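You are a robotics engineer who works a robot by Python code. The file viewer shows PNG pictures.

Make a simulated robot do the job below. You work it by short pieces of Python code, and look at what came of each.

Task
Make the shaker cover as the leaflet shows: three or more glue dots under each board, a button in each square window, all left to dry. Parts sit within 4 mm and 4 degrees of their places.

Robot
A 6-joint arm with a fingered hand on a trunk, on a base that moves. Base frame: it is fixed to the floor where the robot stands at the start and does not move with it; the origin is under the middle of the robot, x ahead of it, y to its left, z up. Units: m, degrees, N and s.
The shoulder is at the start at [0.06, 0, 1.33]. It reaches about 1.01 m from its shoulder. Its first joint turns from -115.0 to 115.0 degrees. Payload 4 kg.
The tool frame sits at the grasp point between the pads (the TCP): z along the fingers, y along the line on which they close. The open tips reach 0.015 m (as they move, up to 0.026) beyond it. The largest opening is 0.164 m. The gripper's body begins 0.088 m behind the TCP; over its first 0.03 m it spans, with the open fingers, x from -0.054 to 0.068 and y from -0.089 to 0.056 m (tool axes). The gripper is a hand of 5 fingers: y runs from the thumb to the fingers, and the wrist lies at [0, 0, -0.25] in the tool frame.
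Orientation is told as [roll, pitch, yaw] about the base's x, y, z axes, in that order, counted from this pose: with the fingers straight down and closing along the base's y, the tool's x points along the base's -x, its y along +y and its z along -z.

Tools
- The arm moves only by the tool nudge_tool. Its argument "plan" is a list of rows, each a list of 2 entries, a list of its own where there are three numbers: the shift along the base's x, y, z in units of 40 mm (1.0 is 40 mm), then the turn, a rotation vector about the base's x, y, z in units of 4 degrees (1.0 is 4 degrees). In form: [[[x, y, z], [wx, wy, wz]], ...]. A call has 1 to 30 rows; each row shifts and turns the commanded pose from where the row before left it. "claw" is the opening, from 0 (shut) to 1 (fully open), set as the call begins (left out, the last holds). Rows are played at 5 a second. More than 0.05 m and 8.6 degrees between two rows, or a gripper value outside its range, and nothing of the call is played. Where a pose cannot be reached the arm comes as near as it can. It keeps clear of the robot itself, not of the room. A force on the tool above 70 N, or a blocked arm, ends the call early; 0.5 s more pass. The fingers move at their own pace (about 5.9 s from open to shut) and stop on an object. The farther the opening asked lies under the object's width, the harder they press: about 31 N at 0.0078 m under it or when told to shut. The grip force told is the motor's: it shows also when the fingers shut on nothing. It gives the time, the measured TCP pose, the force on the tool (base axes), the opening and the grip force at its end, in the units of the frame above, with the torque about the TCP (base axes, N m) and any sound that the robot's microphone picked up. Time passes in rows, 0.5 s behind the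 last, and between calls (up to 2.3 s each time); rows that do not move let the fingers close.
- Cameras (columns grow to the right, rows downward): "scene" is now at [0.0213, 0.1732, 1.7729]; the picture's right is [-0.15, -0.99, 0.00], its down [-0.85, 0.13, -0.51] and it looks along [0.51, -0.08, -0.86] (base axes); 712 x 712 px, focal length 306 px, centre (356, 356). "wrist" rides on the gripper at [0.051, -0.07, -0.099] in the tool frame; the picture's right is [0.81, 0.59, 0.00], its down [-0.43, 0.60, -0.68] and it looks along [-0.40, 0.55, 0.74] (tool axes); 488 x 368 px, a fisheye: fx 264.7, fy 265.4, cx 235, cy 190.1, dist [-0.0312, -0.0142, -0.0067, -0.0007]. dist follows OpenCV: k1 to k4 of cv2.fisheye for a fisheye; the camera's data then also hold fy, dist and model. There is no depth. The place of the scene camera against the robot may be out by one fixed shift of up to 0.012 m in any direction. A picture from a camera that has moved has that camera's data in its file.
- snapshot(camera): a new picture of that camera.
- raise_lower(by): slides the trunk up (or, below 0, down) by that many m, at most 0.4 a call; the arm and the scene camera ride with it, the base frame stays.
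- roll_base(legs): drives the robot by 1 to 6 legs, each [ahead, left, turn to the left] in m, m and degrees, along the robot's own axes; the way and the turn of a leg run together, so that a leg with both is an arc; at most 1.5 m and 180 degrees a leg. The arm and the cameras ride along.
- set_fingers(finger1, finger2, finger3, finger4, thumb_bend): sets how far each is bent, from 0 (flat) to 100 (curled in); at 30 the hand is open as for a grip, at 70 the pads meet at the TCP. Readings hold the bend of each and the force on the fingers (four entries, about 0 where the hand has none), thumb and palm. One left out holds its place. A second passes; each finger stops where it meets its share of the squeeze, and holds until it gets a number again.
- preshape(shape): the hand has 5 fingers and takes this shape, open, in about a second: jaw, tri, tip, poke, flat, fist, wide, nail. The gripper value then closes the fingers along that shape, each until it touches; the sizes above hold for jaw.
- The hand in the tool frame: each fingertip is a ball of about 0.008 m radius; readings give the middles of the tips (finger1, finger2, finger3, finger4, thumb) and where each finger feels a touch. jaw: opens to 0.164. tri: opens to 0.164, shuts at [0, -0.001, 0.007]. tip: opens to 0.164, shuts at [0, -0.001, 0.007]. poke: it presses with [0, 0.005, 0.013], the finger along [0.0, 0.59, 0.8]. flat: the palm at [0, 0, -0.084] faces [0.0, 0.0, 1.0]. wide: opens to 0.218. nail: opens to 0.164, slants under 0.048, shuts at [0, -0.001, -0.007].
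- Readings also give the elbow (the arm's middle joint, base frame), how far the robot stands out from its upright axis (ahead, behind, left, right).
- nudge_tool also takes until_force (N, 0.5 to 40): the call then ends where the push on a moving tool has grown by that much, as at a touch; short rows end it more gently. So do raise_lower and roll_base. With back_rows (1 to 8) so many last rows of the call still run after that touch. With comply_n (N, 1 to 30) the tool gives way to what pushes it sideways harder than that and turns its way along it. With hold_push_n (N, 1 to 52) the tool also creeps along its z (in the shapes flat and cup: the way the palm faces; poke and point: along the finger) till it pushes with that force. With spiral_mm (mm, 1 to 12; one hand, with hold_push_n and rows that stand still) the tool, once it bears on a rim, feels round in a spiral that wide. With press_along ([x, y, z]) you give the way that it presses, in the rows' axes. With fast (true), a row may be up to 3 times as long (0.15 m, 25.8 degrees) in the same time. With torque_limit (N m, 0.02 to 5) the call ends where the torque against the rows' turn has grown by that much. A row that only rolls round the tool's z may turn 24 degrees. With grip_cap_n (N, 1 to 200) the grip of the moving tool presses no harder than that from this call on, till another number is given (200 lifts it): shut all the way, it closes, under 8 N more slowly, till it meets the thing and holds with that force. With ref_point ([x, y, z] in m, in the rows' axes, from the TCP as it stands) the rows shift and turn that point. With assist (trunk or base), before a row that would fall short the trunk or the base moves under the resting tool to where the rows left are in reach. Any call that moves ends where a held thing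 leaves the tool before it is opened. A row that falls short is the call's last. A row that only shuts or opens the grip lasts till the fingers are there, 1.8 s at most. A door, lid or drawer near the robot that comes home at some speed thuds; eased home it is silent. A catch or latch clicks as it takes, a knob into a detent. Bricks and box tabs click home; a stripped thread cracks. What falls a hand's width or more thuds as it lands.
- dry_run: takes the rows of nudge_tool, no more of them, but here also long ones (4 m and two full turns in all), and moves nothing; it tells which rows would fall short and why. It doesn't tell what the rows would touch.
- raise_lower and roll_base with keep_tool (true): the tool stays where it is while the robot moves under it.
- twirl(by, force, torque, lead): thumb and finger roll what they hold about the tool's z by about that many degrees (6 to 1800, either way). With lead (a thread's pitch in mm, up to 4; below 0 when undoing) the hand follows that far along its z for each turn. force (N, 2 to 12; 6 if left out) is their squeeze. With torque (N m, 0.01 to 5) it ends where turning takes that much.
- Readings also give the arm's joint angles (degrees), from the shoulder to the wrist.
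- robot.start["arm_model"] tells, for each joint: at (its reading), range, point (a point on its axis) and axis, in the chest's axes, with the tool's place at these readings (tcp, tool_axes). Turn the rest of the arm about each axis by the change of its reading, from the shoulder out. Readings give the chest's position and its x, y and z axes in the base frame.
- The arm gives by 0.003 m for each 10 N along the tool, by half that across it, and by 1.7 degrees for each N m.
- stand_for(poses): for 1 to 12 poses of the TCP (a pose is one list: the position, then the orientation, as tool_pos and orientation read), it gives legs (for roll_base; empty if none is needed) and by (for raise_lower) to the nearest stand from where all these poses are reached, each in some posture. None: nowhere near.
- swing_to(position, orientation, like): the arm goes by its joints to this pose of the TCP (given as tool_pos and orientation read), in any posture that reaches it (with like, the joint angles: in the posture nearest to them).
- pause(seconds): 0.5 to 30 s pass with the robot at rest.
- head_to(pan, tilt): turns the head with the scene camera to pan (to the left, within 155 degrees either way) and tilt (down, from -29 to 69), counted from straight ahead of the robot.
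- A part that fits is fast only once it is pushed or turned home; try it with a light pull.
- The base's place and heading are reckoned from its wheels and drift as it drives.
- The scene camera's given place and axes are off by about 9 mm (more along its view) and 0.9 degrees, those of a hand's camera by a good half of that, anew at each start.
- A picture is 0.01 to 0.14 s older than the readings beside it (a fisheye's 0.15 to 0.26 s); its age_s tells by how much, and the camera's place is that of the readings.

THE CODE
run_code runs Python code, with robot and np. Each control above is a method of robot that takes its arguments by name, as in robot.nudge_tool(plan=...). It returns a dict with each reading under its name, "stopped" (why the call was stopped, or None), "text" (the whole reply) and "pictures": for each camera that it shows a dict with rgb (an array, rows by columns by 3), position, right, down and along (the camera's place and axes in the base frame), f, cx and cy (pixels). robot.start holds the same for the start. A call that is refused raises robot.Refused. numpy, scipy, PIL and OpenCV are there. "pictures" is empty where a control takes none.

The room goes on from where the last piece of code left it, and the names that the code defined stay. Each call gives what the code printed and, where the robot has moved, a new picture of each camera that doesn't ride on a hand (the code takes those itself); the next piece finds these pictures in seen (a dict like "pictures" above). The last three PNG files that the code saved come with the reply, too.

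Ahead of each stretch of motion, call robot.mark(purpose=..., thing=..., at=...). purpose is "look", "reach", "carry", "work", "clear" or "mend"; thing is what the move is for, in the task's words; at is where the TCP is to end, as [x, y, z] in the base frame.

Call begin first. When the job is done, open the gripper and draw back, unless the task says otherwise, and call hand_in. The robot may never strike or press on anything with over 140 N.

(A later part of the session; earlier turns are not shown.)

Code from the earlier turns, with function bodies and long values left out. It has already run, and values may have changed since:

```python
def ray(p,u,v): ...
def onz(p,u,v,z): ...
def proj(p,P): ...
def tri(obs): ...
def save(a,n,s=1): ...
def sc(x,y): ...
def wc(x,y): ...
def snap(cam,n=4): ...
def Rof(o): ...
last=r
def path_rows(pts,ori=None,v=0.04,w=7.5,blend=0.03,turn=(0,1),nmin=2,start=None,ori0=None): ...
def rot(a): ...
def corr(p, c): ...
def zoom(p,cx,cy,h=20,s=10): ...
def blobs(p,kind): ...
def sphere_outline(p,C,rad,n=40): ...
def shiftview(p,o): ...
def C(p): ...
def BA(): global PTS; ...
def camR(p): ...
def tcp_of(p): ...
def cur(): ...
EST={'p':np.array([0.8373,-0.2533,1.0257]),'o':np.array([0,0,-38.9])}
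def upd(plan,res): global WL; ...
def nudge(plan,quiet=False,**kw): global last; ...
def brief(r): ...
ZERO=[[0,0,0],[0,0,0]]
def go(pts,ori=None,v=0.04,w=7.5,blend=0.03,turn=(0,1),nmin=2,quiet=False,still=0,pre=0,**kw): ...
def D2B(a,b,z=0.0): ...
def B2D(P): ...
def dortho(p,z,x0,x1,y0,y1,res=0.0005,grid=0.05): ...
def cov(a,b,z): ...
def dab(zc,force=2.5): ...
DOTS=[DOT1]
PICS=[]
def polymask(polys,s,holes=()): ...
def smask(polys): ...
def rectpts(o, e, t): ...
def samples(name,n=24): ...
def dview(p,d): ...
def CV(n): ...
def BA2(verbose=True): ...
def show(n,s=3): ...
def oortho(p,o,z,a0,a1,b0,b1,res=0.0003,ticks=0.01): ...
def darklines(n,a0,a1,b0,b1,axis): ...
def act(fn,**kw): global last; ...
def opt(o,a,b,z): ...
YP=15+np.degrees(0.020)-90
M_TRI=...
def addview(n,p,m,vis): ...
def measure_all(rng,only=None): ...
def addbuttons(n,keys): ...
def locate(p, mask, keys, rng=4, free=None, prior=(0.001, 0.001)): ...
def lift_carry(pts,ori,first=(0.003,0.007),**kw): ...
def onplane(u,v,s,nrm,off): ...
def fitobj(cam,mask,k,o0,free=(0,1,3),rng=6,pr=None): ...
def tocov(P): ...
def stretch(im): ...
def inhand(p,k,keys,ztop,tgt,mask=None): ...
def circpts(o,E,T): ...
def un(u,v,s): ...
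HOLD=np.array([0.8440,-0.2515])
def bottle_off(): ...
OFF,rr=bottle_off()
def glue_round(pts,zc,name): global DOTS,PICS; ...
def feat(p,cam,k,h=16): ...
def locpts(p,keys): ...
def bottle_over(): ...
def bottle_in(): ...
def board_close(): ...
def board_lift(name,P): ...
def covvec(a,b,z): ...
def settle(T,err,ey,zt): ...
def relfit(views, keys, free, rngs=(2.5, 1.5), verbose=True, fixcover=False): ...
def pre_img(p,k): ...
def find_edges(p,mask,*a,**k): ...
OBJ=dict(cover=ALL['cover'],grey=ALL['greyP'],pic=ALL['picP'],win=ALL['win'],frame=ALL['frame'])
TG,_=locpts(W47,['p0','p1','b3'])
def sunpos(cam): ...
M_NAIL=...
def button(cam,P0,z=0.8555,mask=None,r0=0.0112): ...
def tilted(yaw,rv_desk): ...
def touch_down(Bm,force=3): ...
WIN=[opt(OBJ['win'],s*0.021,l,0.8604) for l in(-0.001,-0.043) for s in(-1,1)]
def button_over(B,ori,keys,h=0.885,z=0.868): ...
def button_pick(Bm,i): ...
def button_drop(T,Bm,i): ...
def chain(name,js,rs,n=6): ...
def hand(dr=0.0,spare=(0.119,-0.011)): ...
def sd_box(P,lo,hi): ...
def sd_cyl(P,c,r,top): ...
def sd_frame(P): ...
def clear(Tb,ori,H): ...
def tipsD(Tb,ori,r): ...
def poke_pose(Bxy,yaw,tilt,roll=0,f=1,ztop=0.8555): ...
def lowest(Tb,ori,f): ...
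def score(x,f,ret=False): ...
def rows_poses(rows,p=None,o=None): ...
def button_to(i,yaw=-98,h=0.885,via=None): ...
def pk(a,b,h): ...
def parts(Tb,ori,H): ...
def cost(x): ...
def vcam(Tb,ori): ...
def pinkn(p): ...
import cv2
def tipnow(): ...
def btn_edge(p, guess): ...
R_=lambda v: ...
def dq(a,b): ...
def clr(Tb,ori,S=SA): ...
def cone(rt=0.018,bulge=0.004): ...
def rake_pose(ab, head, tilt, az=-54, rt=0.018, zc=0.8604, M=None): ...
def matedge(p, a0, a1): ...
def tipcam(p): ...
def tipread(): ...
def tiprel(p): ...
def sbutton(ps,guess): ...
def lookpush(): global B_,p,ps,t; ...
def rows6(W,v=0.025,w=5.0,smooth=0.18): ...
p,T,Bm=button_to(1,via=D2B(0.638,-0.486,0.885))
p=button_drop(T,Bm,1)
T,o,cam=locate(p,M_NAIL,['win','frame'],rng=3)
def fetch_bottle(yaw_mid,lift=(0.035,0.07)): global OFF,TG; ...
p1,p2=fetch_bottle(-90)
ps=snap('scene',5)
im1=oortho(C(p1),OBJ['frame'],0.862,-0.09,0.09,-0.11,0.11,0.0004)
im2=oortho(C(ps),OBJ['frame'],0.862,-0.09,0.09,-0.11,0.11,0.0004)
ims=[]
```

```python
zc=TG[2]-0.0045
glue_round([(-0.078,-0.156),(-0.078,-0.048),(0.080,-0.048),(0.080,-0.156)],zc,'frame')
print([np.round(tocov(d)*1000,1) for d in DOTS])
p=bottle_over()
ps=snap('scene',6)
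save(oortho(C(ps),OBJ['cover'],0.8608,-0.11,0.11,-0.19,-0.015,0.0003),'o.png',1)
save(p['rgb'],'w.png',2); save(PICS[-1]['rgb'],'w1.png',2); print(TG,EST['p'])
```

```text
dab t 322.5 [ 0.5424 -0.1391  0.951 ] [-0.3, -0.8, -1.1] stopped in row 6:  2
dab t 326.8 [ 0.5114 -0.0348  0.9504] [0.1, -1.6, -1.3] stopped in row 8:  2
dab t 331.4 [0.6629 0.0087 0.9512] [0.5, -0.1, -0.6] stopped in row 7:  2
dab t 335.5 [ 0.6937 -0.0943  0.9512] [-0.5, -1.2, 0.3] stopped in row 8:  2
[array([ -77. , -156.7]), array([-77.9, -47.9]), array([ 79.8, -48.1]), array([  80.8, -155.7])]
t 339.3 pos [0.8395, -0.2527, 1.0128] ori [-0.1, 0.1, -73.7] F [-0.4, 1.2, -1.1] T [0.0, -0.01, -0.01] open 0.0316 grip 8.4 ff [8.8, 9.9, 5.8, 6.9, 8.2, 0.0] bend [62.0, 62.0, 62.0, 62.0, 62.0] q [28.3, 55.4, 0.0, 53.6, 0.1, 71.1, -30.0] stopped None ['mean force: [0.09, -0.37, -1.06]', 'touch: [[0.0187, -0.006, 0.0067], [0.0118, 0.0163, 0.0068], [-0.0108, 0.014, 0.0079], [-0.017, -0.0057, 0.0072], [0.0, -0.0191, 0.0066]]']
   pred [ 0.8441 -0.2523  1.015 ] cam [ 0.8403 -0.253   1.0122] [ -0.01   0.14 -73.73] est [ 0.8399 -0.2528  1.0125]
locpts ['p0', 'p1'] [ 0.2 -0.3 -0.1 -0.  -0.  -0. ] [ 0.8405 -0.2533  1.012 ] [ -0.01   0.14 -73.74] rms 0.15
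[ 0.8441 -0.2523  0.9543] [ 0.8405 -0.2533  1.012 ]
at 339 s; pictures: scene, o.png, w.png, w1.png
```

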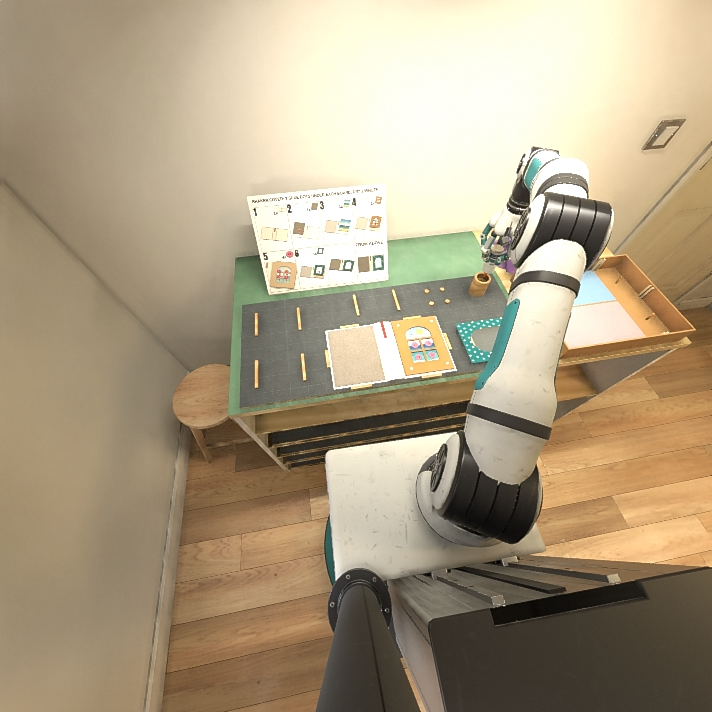

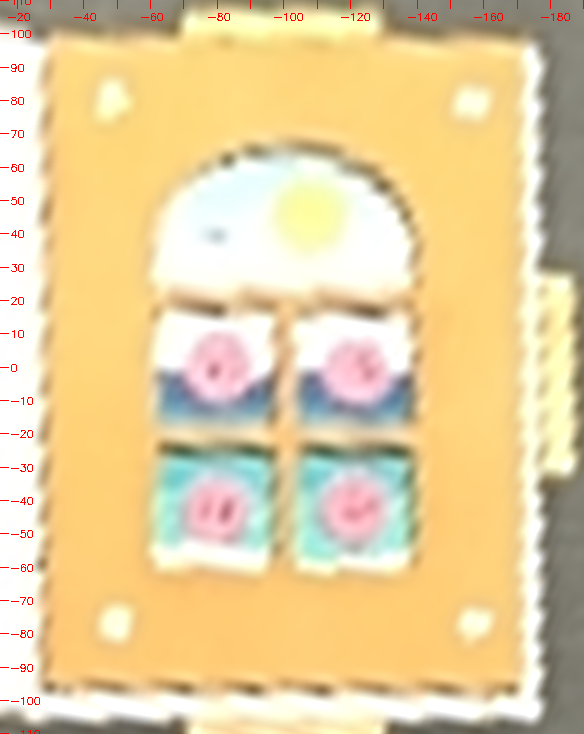

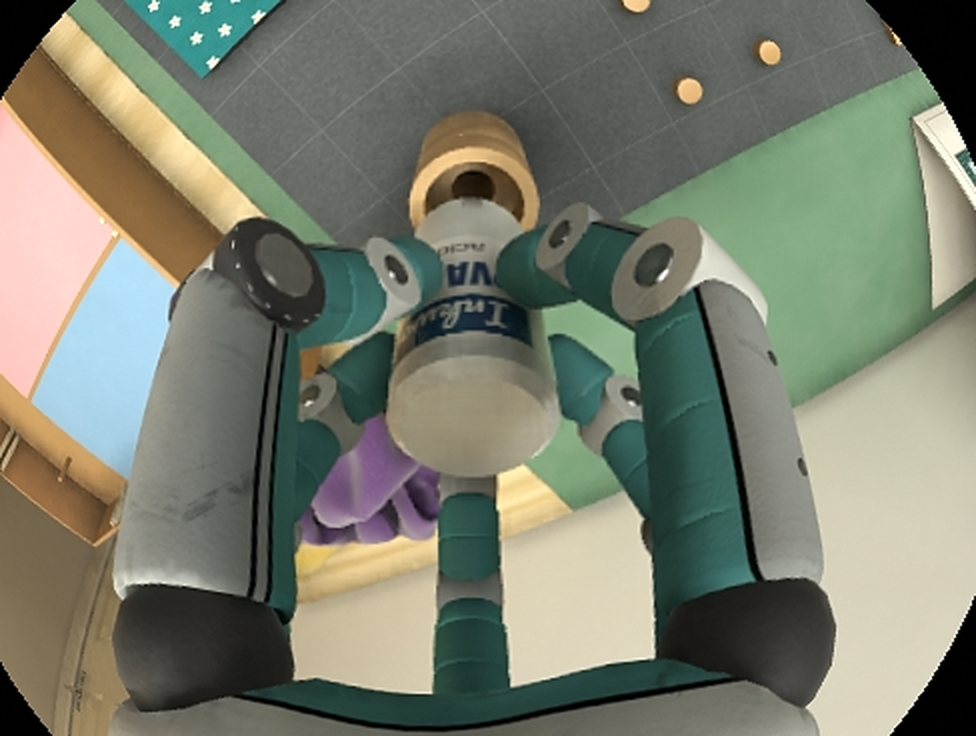

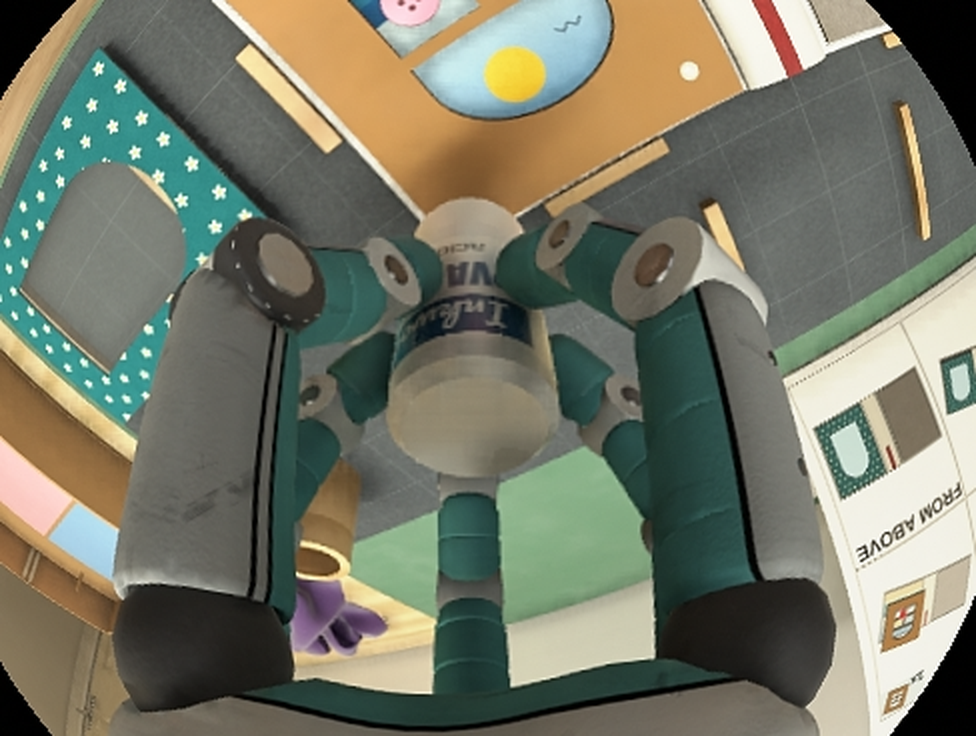

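```python
go([[TG[0],TG[1],1.003],[TG[0],TG[1],0.986]],v=0.008,blend=0.005,until_force=4)
p=snap('wrist',2); T,o=locpts(p,['p0','p1']); EST['p']=np.r_[T[:2],EST['p'][2]]
assert not last['stopped']
go([[TG[0],TG[1],0.981],[TG[0],TG[1],TG[2]]],v=0.005,blend=0.003,until_force=4)
p=snap('wrist',2); save(p['rgb'],'w.png',2)
```

```text
t 341.0 pos [0.8471, -0.2512, 0.9874] ori [-0.1, 0.1, -73.7] F [-0.5, 0.3, -1.5] T [0.0, 0.01, -0.02] open 0.0316 grip 7.9 ff [8.8, 9.9, 6.0, 6.8, 8.2, 0.1] bend [62.0, 62.0, 62.0, 62.0, 62.0] q [28.1, 58.3, 0.0, 51.9, 0.1, 69.9, -29.8] stopped None ['touch: [[0.0186, -0.0065, 0.0071], [0.0102, 0.0157, 0.0071], [-0.0111, 0.0142, 0.0071], [-0.0167, -0.0049, 0.0081], [-0.0002, -0.019, 0.0066]]']
   pred [ 0.8441 -0.2523  0.986 ] cam [ 0.8479 -0.2524  0.988 ] [ -0.09   0.13 -73.74] est [ 0.8453 -0.2521  0.9866]
locpts ['p0', 'p1'] [-0.8  0.5 -0.   0.1  0.1  0.1] [ 0.8471 -0.2518  0.9879] [ -0.1    0.13 -73.74] rms 0.34
t 343.2 pos [0.8432, -0.2534, 0.9558] ori [-0.1, 0.2, -73.7] F [0.2, 0.5, -0.6] T [-0.02, 0.01, 0.03] open 0.0316 grip 7.9 ff [9.0, 10.1, 5.9, 6.6, 8.0, 0.0] bend [62.0, 62.0, 62.0, 62.0, 62.0] q [28.3, 59.9, 0.0, 53.6, 0.2, 66.5, -30.0] stopped None ['touch: [[0.0192, -0.0055, 0.0067], [0.011, 0.0162, 0.0067], [-0.0099, 0.0137, 0.0073], [-0.0169, -0.0043, 0.0077], [-0.0001, -0.0196, 0.0071]]']
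   pred [ 0.8441 -0.2523  0.9543] cam [ 0.8451 -0.2533  0.9558] [ -0.03   0.2  -73.77] est [ 0.8441 -0.2527  0.9548]
at 343 s; pictures: scene, w.png
```

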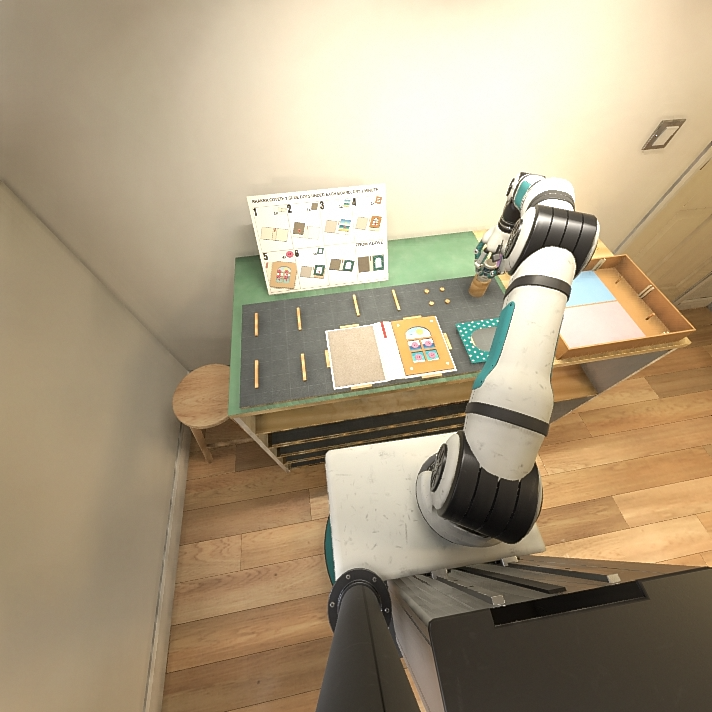

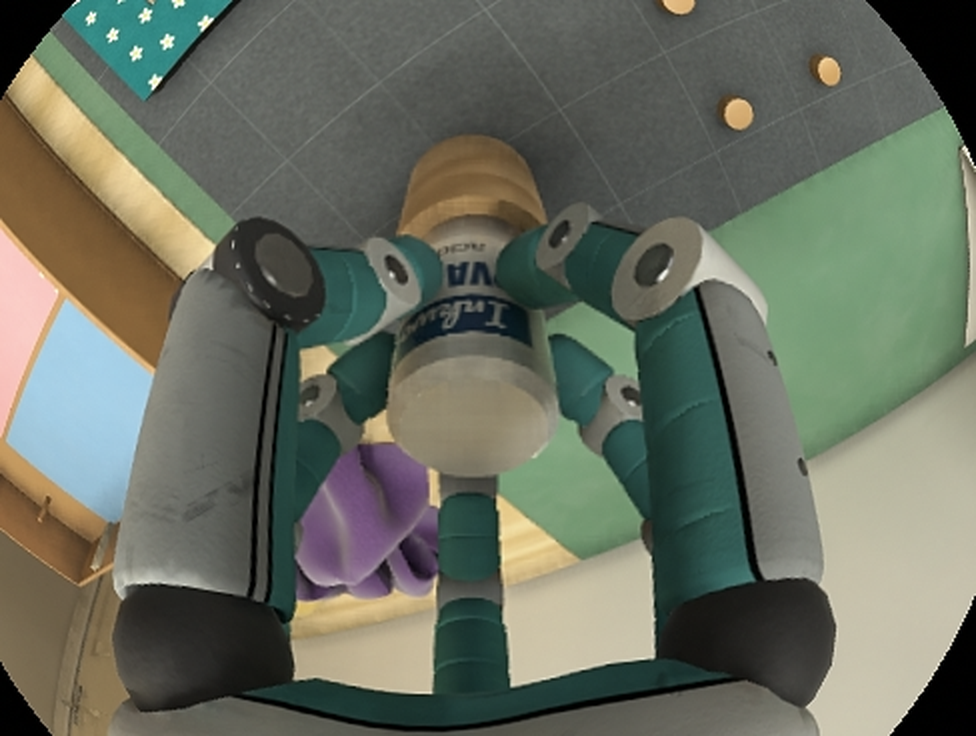

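```python
robot.mark(purpose='clear',thing='glue bottle',at=[TG[0],TG[1],1.02])
act(robot.preshape,shape='tri')
e=EST['p'].copy(); YF=15+np.degrees(OBJ['frame'][3])-90
P=opt(OBJ['frame'],0.0085,0,0.885); print(P,YF)
robot.mark(purpose='reach',thing='frame',at=[P[0],P[1],0.866])
go([[e[0],e[1],1.025],[*(e[:2]*0.4+P[:2]*0.6),1.015],P+[0,0,0.035],P],[0,0,YF],blend=0.02,v=0.035,still=3)
p=snap('wrist',3); save(p['rgb'],'w.png',2)
cam=C(p); g=fitobj(cam,M_TRI,'frame',OBJ['frame'],free=(0,1,3))
T,o,cam=locate(p,M_TRI,['frame'],rng=4); print(B2D(P-T), o[2]-YF, last['fingertips'])
```

```text
t 344.1 pos [0.8431, -0.2539, 0.9562] ori [-0.1, 0.1, -73.7] F [0.2, -0.7, 0.0] T [0.04, 0.0, -0.02] open 0.1542 grip 0.0 ff [0.1, 0.0, 0.1, 0.0, 0.1, 0.1] bend [14.0, 34.0, 32.0, 1.0, 32.0] q [28.3, 59.9, 0.0, 53.6, 0.1, 66.6, -30.0] stopped None []
  tips [[0.1034, -0.0339, -0.0039], [0.0482, 0.0649, 0.01], [-0.052, 0.0697, 0.0079], [-0.1107, -0.0356, -0.0091], [-0.0003, -0.0856, 0.0077]]
[ 0.653  -0.2804  0.885 ] -73.84347913793475
t 347.4 pos [0.652, -0.28, 0.8852] ori [-0.1, 0.1, -73.7] F [-0.1, -0.2, -1.2] T [0.03, 0.03, 0.01] open 0.1631 grip 0.1 ff [0.1, 0.0, 0.0, 0.1, 0.0, 0.0] bend [0.0, 30.0, 30.0, 0.0, 30.0] q [35.9, 40.7, 0.0, 101.8, 0.1, 37.6, -37.6] stopped None ['mean force: [0.15, -0.12, 0.14]']
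   pred [ 0.653  -0.2804  0.885 ] cam [ 0.6531 -0.2817  0.8847] [ -0.1   0.1 -73.7] est [ 0.6527 -0.2806  0.885 ]
fit frame [24  7 12  6] rms 0.20 [ 0.5501 -0.4416  0.862   0.018   0.145   0.195 ] d [ 0.4 -1.6  0.  -2.2  0.   0. ]
locate {'frame': 38} rms 0.28 [-0.8  1.3  0.1  0.3  0.1  0.2] tcp [ 0.6523 -0.2803  0.8847] [ -0.1    0.11 -73.7 ]
[ 0.0006 -0.0002  0.0003] 0.1481810474698193 [[0.1128, -0.0363, -0.0107], [0.0535, 0.073, 0.0071], [-0.0536, 0.0736, 0.0073], [-0.1124, -0.0358, -0.0099], [-0.0004, -0.0899, 0.0059]]
at 347 s; pictures: scene, w.png
```

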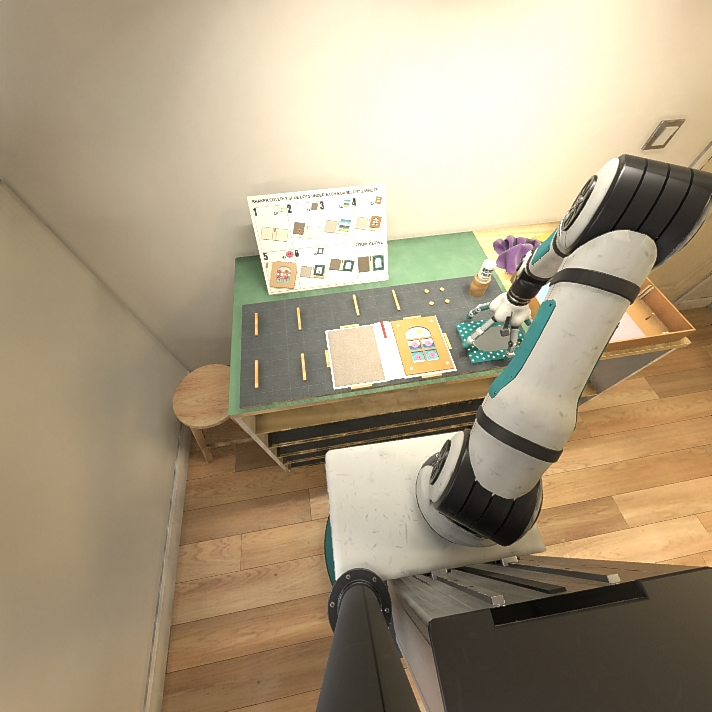

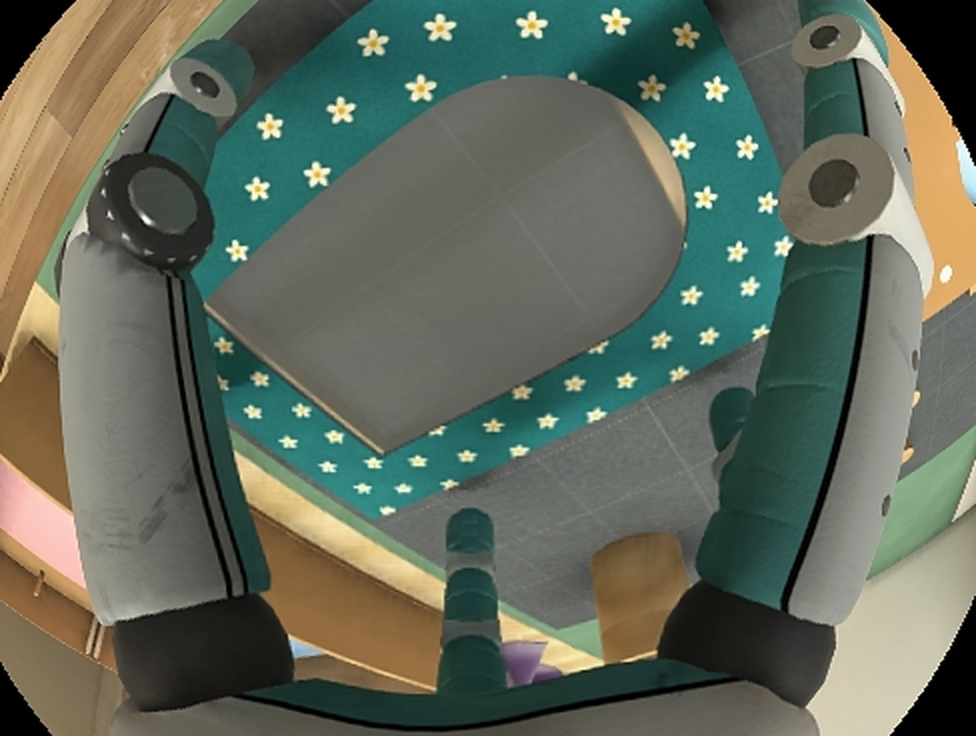

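```python
EST['p']=T; d=P-T; dz=0.871-T[2]
nudge([R_([d[0]/3,d[1]/3,dz/3])]*3+[R_([0,0,-0.001])]*8,until_force=3)
print(last['fingertips'])
assert last['stopped'] and EST['p'][2]<0.869
board_close()
PL=opt(OBJ['cover'],0.0003,-0.1023-0.0085,0.879)
board_lift('frame',PL)
p=snap('wrist',3); save(p['rgb'],'w.png',2)
```

```text
t 350.2 pos [0.6533, -0.2795, 0.8649] ori [0.0, 0.2, -73.7] F [0.6, -0.4, 1.2] T [-0.01, -0.04, -0.03] open 0.163 grip 0.0 ff [0.0, 0.3, 0.6, 0.0, 0.5, 0.0] bend [0.0, 30.0, 30.0, 0.0, 30.0] q [35.8, 43.0, 0.0, 101.1, 0.2, 35.9, -37.6] stopped stopped in row 11: the force on the tool changed by as much as was asked; the commanded pose now lies on the row's line, as far along as the tool got ['touch: [-, [0.0526, 0.0725, 0.014], [-0.0525, 0.0738, 0.0142], -, [0.0004, -0.0879, 0.0109]]', "stopped in row 11: the force on the tool changed by as much as was asked; the commanded pose now lies on the row's line, as far along as the tool got"]
   pred [ 0.653  -0.2804  0.863 ] cam [ 0.6545 -0.2792  0.8662] [  0.05   0.2  -73.79] est [ 0.6539 -0.2794  0.8655]
[[0.1128, -0.0363, -0.0107], [0.0529, 0.0729, 0.0061], [-0.053, 0.0728, 0.0057], [-0.1124, -0.0358, -0.0099], [-0.0004, -0.0899, 0.0059]]
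t 351.3 pos [0.6534, -0.2796, 0.8653] ori [0.0, 0.2, -73.7] F [1.1, 0.2, 1.8] T [0.0, -0.02, -0.01] open 0.1592 grip 5.0 ff [0.0, 3.2, 3.0, 0.1, 5.5, 0.0] bend [15.0, 32.0, 32.0, 13.0, 31.0] q [35.8, 42.9, 0.0, 101.2, 0.2, 35.9, -37.6] stopped None ['touch: [-, [0.0514, 0.0662, 0.0065], [-0.0501, 0.0665, 0.0072], -, [0.0, -0.0826, 0.0061]]']
   pred [ 0.6539 -0.2794  0.8655] cam [ 0.6546 -0.2794  0.8665] [  0.08   0.17 -73.78] est [ 0.6539 -0.2794  0.8656]
t 352.3 pos [0.6531, -0.2796, 0.8651] ori [-0.1, 0.2, -73.7] F [0.3, 0.2, 2.2] T [-0.01, 0.01, -0.01] open 0.1021 grip 5.5 ff [0.0, 2.7, 3.0, 0.0, 5.1, 0.1] bend [15.0, 31.0, 31.0, 14.0, 31.0] q [35.8, 43.0, 0.0, 101.1, 0.1, 36.0, -37.5] stopped None ['mean force: [-0.16, -0.41, 1.81]', 'touch: [-, [0.0513, 0.0642, 0.0062], [-0.0506, 0.0659, 0.0073], -, [-0.0002, -0.0811, 0.0065]]']
  tips [[0.1028, -0.0336, -0.0036], [0.0502, 0.0717, 0.0069], [-0.0503, 0.0713, 0.0069], [-0.1037, -0.0336, -0.0033], [0.0004, -0.0879, 0.0061]]
t 353.4 pos [0.6532, -0.2801, 0.8754] ori [-0.1, 0.2, -73.7] F [-0.5, 0.3, -0.6] T [0.0, 0.01, -0.02] open 0.1026 grip 5.5 ff [0.0, 2.5, 2.6, 0.0, 4.9, 0.0] bend [14.0, 31.0, 32.0, 13.0, 31.0] q [35.9, 42.0, 0.0, 101.3, 0.1, 36.8, -37.6] stopped None ['touch: [-, [0.0505, 0.0638, 0.0048], [-0.0499, 0.064, 0.0045], -, [0.0005, -0.0814, 0.0052]]']
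   pred [ 0.6539 -0.2794  0.8762] cam [ 0.6537 -0.2818  0.8753] [ -0.11   0.2  -73.76] est [ 0.6537 -0.28    0.8759]
[[0.1035, -0.0342, -0.0053], [0.0502, 0.0717, 0.0069], [-0.0498, 0.0712, 0.0071], [-0.1037, -0.0336, -0.0033], [0.0004, -0.0879, 0.0061]]
at 353 s; pictures: scene, w.png
```

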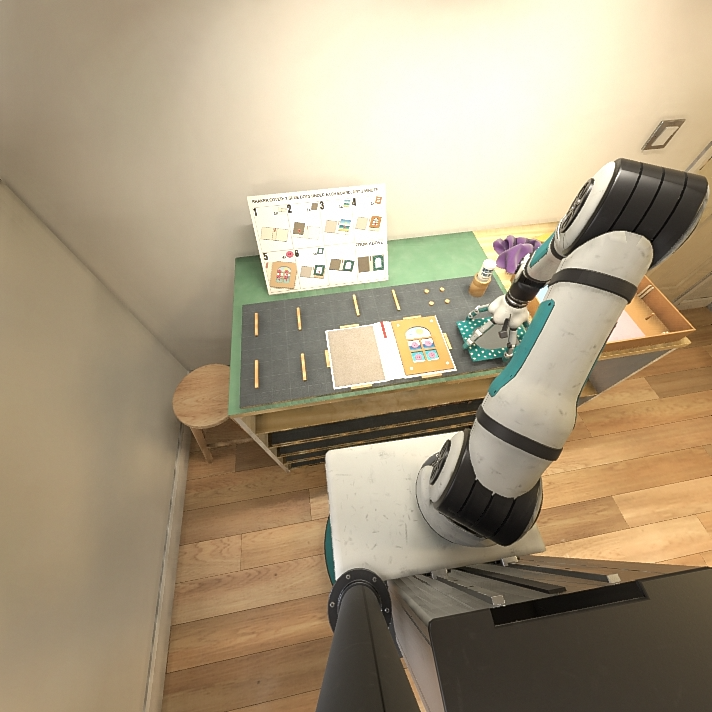

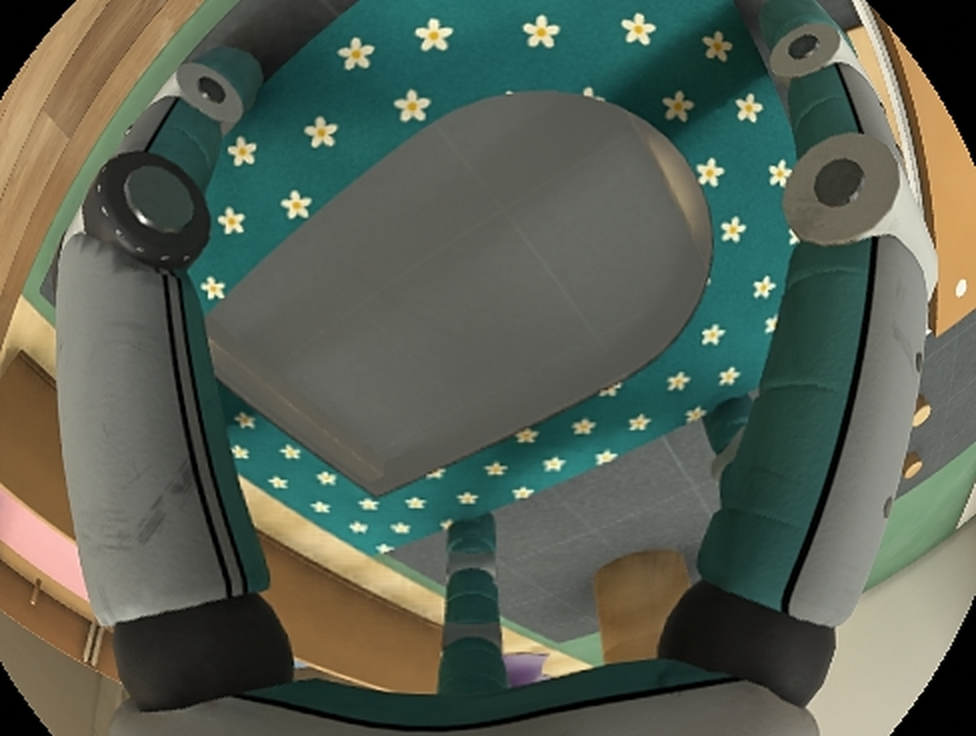

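```python
e=EST['p'].copy(); YL=15+np.degrees(OBJ['cover'][3])-180; print(YL)
PL=opt(OBJ['cover'],0.0,-0.1025-0.0085,0.879)
go([[*(e[:2]*0.97+PL[:2]*0.03),0.897],[PL[0],PL[1],0.897],PL],[0,0,YL],v=0.022,w=6,blend=0.015,turn=(0.1,0.88),still=3)
p=snap('wrist',3); save(p['rgb'],'w.png',2)
ps=snap('scene',4); save(ps['rgb'][290:400,370:480],'s.png',8)
```

```text
-163.8853314084015
t 358.7 pos [0.6007, -0.073, 0.8794] ori [0.1, -0.1, -164.0] F [-0.1, -0.2, -0.2] T [-0.01, 0.02, 0.0] open 0.1026 grip 4.7 ff [0.0, 2.3, 2.5, 0.1, 4.9, 0.0] bend [14.0, 31.0, 32.0, 13.0, 31.0] q [13.1, 32.3, 0.0, 119.3, -0.2, 28.3, 75.6] stopped None ['mean force: [0.21, 0.11, 0.0]', 'touch: [-, [0.0515, 0.0637, 0.0058], [-0.0504, 0.0635, 0.0048], -, [0.0003, -0.081, 0.0047]]']
   pred [ 0.6027 -0.0729  0.879 ] cam [ 0.601  -0.0748  0.8796] [   0.22    0.   -163.93] est [ 0.6016 -0.0735  0.8793]
at 359 s; pictures: scene, w.png, s.png
```

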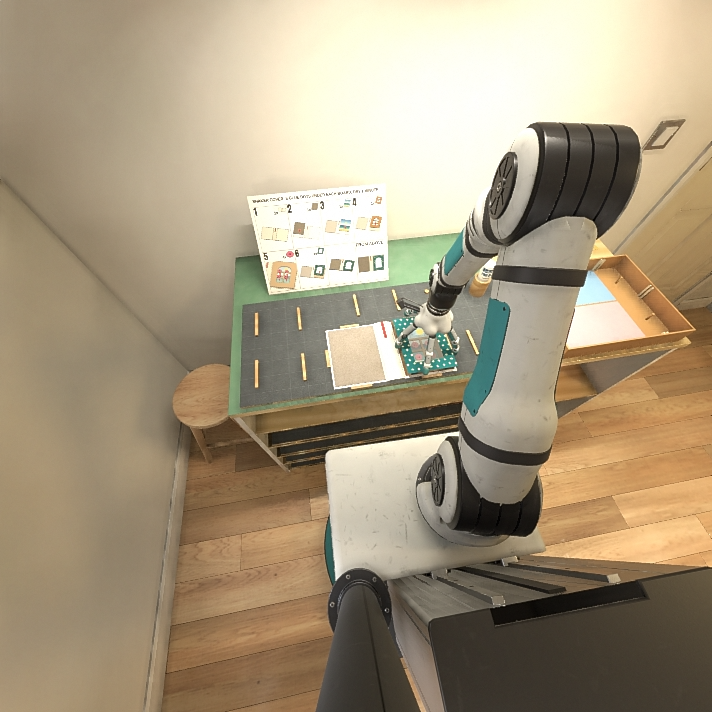

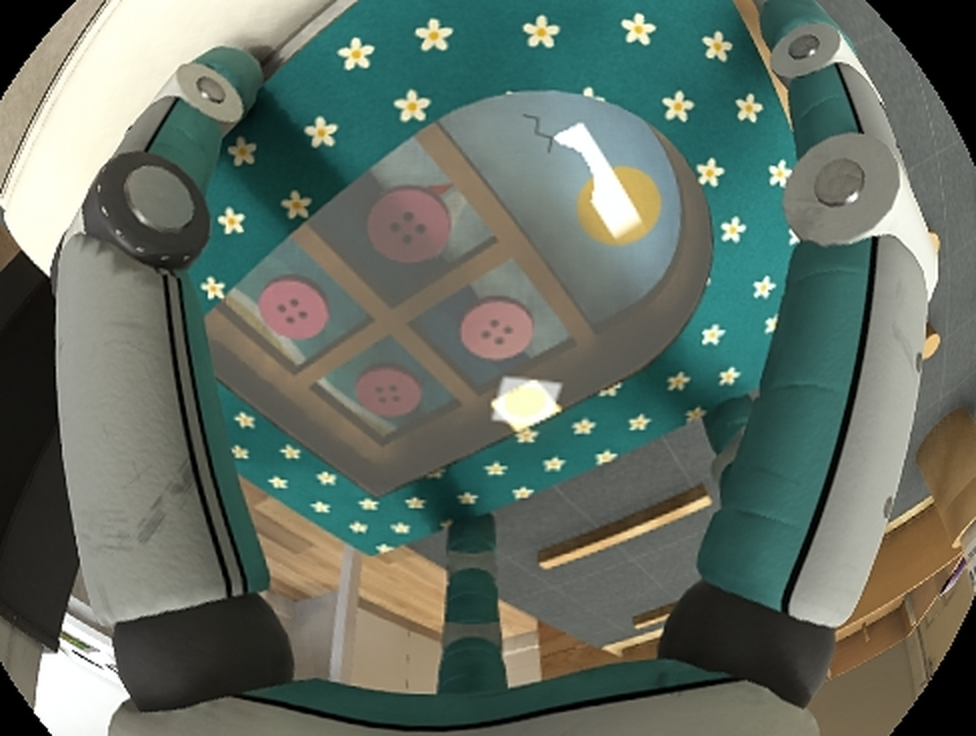

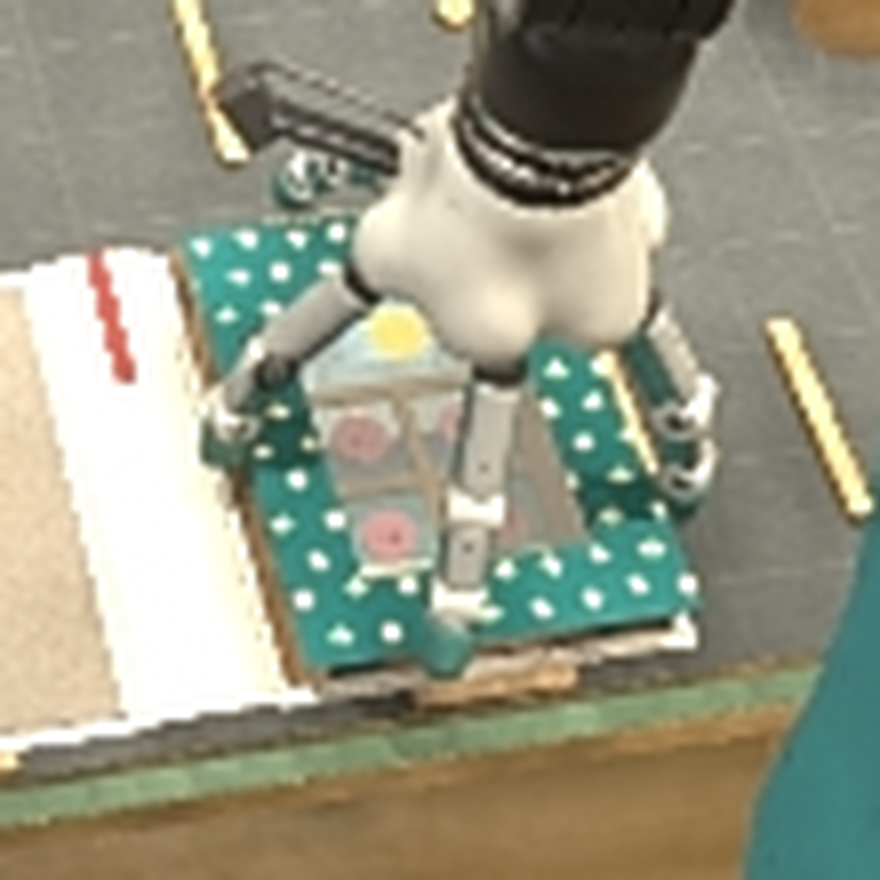

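```python
BREF={0:(1.35,-1.6),1:(0.5,-0.87),2:(-0.4,-0.75),3:(0.34,-0.8)}
def framefit(p,tgt=np.array([0.0,-0.1025]),ztop=0.0035):
    cam=C(p); T,o=tcp_of(p); Rt=Rof(o)
    ds=[]
    for i in range(4):
        b=button(cam,WIN[i]+covvec(BREF[i][0]/1000,BREF[i][1]/1000,0),z=0.8588,mask=None,r0=0.0106); ds.append(tocov(b)-tocov(WIN[i])-np.array(BREF[i])/1000)
    ds=np.array(ds); print('buttons seen minus known (mm)',np.round(ds*1000,1).tolist()); sh=np.median(ds,0)
    g0=np.r_[B2D(T+Rt@[0,-0.0085,ztop]),np.radians(o[2]-15+90),0.145,0.195]
    g=fitobj(cam,M_TRI,'frame',g0,free=(0,1,2,3),pr=[.02,.02,.0004,.03])
    err=tocov(D2B(g[0],g[1]))-sh-tgt; ey=np.degrees(g[3]+np.pi/2-OBJ['cover'][3])
    print('frame off its place (mm)',np.round(err*1000,1),'deg %.2f'%ey,'in tool',Rt.T@(D2B(*g[:3])-T))
    return T-covvec(sh[0],sh[1],0),o,err,ey,g
T,o,err,ey,g=framefit(p)
cam=C(p)
im1=oortho(cam,OBJ['cover'],0.8608,-0.11,0.11,-0.19,-0.015,0.0003); im2=oortho(cam,OBJ['cover'],g[2],-0.11,0.11,-0.19,-0.015,0.0003)
save(np.hstack([im1,im2]),'o.png',1)
```

```text
button [ 0.5957 -0.0455  0.8588  0.0104] desk [ 0.5637 -0.1982  0.8588] 48
button [ 0.6061 -0.085   0.8588  0.0104] desk [ 0.5635 -0.239   0.8588] 48
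button [ 0.554  -0.0566  0.8588  0.0104] desk [ 0.5205 -0.198   0.8588] 48
button [ 0.566  -0.0962  0.8588  0.0104] desk [ 0.5219 -0.2394  0.8588] 48
buttons seen minus known (mm) [[-0.9, -1.1], [-0.8, -0.6], [-0.3, -1.1], [-0.3, -0.4]]
fit frame [16  1  6  9] rms 0.34 [ 0.5602 -0.2202  0.8757 -1.5487  0.145   0.195 ] d [-0.8 -0.9 -0.4  3.4  0.   0. ]
frame off its place (mm) [-2.4 -1.4] deg 0.15 in tool [-0.0008 -0.0076  0.0039]
at 359 s; pictures: o.png
```

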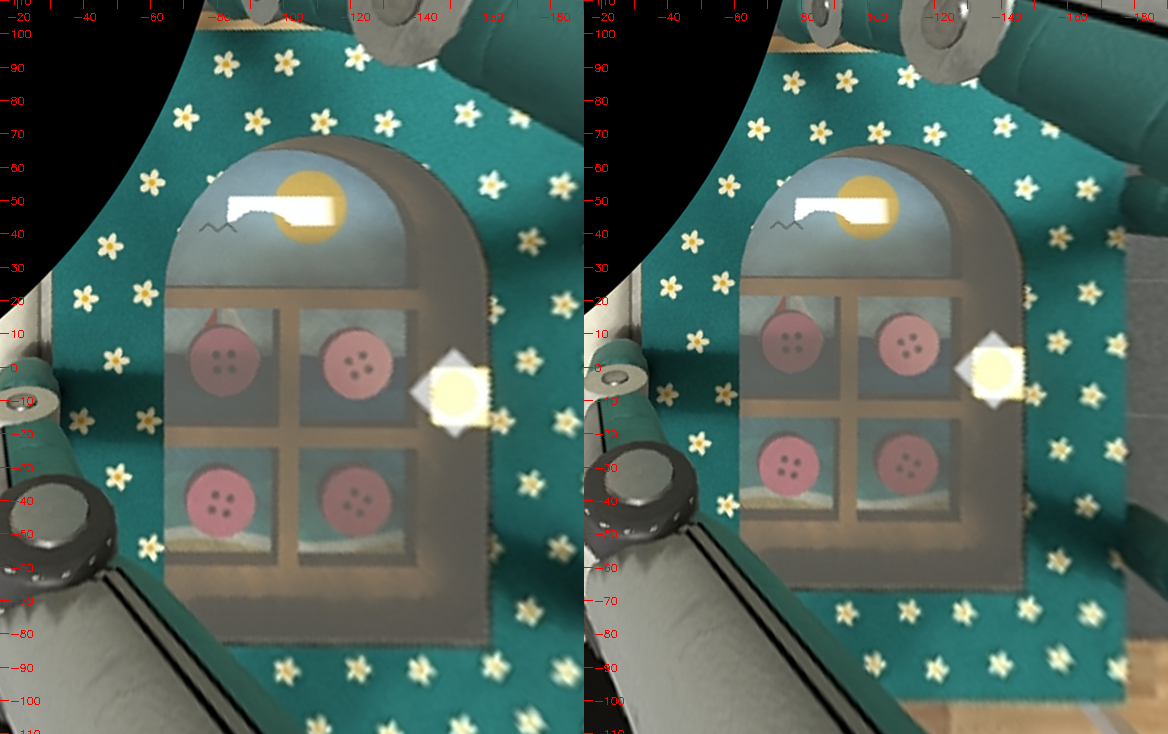

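```python
settle(T,err*0.8,ey*0,0.872)
print(last['fingertips'])
p=snap('wrist',3); save(p['rgb'],'w.png',2)
T,o,err,ey,g=framefit(p); print(T)
```

```text
t 360.7 pos [0.6037, -0.0721, 0.8713] ori [0.0, -0.1, -164.1] F [0.6, -0.1, -0.5] T [-0.01, -0.03, -0.02] open 0.1066 grip 3.4 ff [0.0, 1.6, 1.8, 0.1, 3.8, 0.0] bend [10.0, 32.0, 32.0, 13.0, 32.0] q [13.0, 33.7, 0.0, 118.5, -0.1, 27.7, 75.6] stopped stopped in row 7: the force on the tool changed by as much as was asked; the commanded pose now lies on the row's line, as far along as the tool got ['touch: [-, [0.0516, 0.0628, 0.0049], [-0.0503, 0.0631, 0.0049], -, [-0.0003, -0.0819, 0.005]]', "stopped in row 7: the force on the tool changed by as much as was asked; the commanded pose now lies on the row's line, as far along as the tool got"]
   pred [ 0.6029 -0.0722  0.87  ] cam [ 0.6038 -0.0723  0.8717] [   0.09   -0.15 -164.04] est [ 0.6038 -0.0722  0.8715]
[[0.1093, -0.0352, -0.0078], [0.0505, 0.0702, 0.0072], [-0.0499, 0.07, 0.0073], [-0.1044, -0.0336, -0.0042], [-0.0006, -0.0884, 0.006]]
button [ 0.5956 -0.0442  0.8588  0.0106] desk [ 0.5638 -0.1968  0.8588] 48
button [ 0.6059 -0.0839  0.8588  0.0105] desk [ 0.5635 -0.2379  0.8588] 48
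button [ 0.5533 -0.0552  0.8588  0.0105] desk [ 0.5201 -0.1966  0.8588] 48
button [ 0.5654 -0.0953  0.8588  0.0104] desk [ 0.5215 -0.2384  0.8588] 48
buttons seen minus known (mm) [[-0.7, 0.3], [-0.8, 0.5], [-0.6, 0.4], [-0.6, 0.6]]
fit frame [16  1  5 14] rms 0.21 [ 0.5635 -0.2171  0.868  -1.5529  0.145   0.195 ] d [-0.9  0.5 -0.2  1.2  0.   0. ]
frame off its place (mm) [1.1 0.4] deg -0.09 in tool [-0.0009 -0.0091  0.0037]
[ 0.6046 -0.0725  0.8717]
at 361 s; pictures: scene, w.png
```

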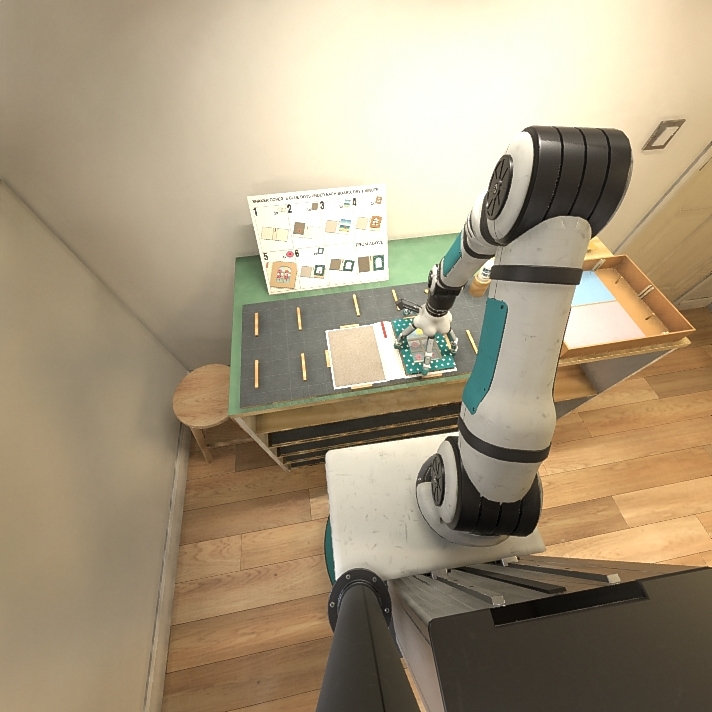

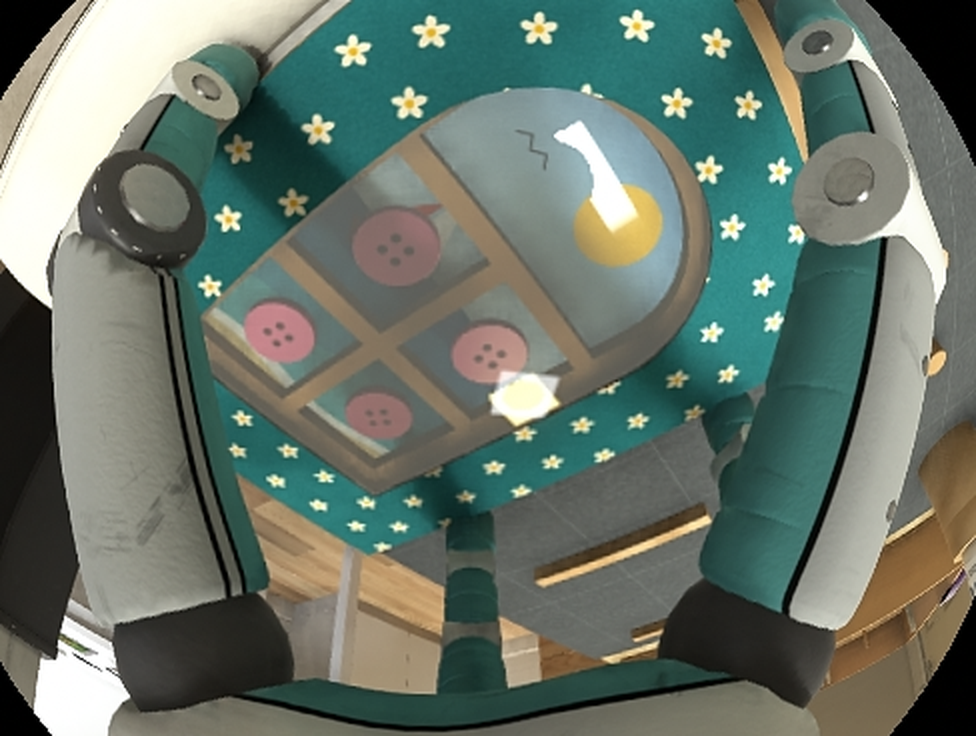

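```python
robot.mark(purpose='clear',thing='frame',at=[T[0],T[1],0.95])
act(robot.preshape,shape='tri'); T_FRAME=last['clock']
p=snap('wrist',3); save(p['rgb'],'w.png',2)
T,o,err,ey,g=framefit(p,ztop=tcp_of(p)[0][2]-0.8625)
```

```text
t 361.6 pos [0.6037, -0.0721, 0.8714] ori [0.1, -0.1, -164.0] F [0.5, 0.6, 0.6] T [0.02, 0.02, 0.02] open 0.1619 grip 0.0 ff [0.1, 0.0, 0.1, 0.0, 0.0, 0.1] bend [10.0, 30.0, 31.0, 12.0, 31.0] q [13.0, 33.7, 0.0, 118.5, -0.2, 27.7, 75.8] stopped None []
  tips [[0.1091, -0.0351, -0.009], [0.0518, 0.0718, 0.0065], [-0.0519, 0.0718, 0.0065], [-0.1044, -0.0336, -0.0042], [-0.0004, -0.0902, 0.0061]]
button [ 0.5956 -0.0443  0.8588  0.0106] desk [ 0.5639 -0.1969  0.8588] 48
button [ 0.606  -0.084   0.8588  0.0105] desk [ 0.5636 -0.238   0.8588] 48
button [ 0.5534 -0.0553  0.8588  0.0105] desk [ 0.5202 -0.1966  0.8588] 48
button [ 0.5655 -0.0954  0.8588  0.0103] desk [ 0.5215 -0.2385  0.8588] 48
buttons seen minus known (mm) [[-0.6, 0.2], [-0.7, 0.4], [-0.6, 0.3], [-0.6, 0.5]]
fit frame [ 8  0  7 12] rms 0.63 [ 0.5647 -0.2168  0.8635 -1.5651  0.145   0.195 ] d [  0.3   0.8   1.  -11.4   0.    0. ]
frame off its place (mm) [2.2 0.7] deg -0.79 in tool [ 0.0003 -0.0093  0.0083]
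at 362 s; pictures: scene, w.png
```

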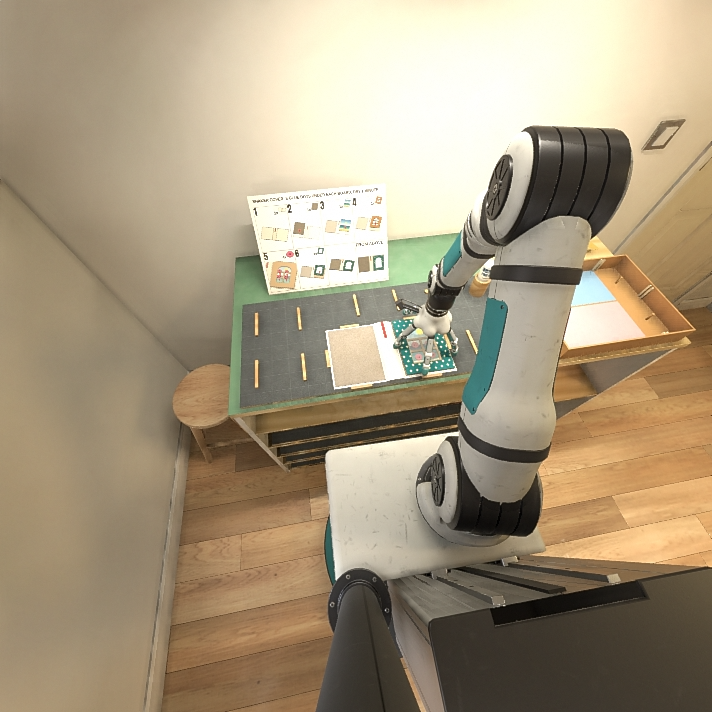

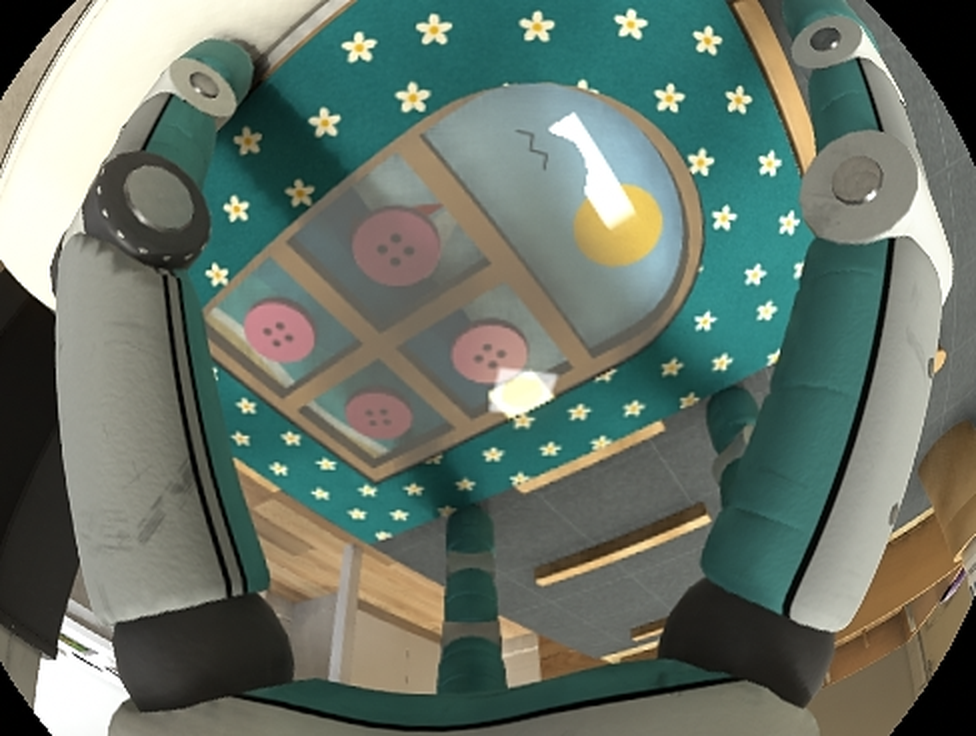

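```python
cam=C(p); p_rel=p
im=oortho(cam,OBJ['cover'],0.8628,-0.11,0.11,-0.19,-0.015,0.0002)
for a in(-0.0975,0.0975): cv2.line(im,(0,int((0.11-a)/0.0002)),(875,int((0.11-a)/0.0002)),(255,255,0),1)
for b in(-0.03,-0.175): cv2.line(im,(int((-0.015-b)/0.0002),0),(int((-0.015-b)/0.0002),1100),(255,255,0),1)
save(im,'o.png',1)
```

```text
at 362 s; pictures: o.png
```

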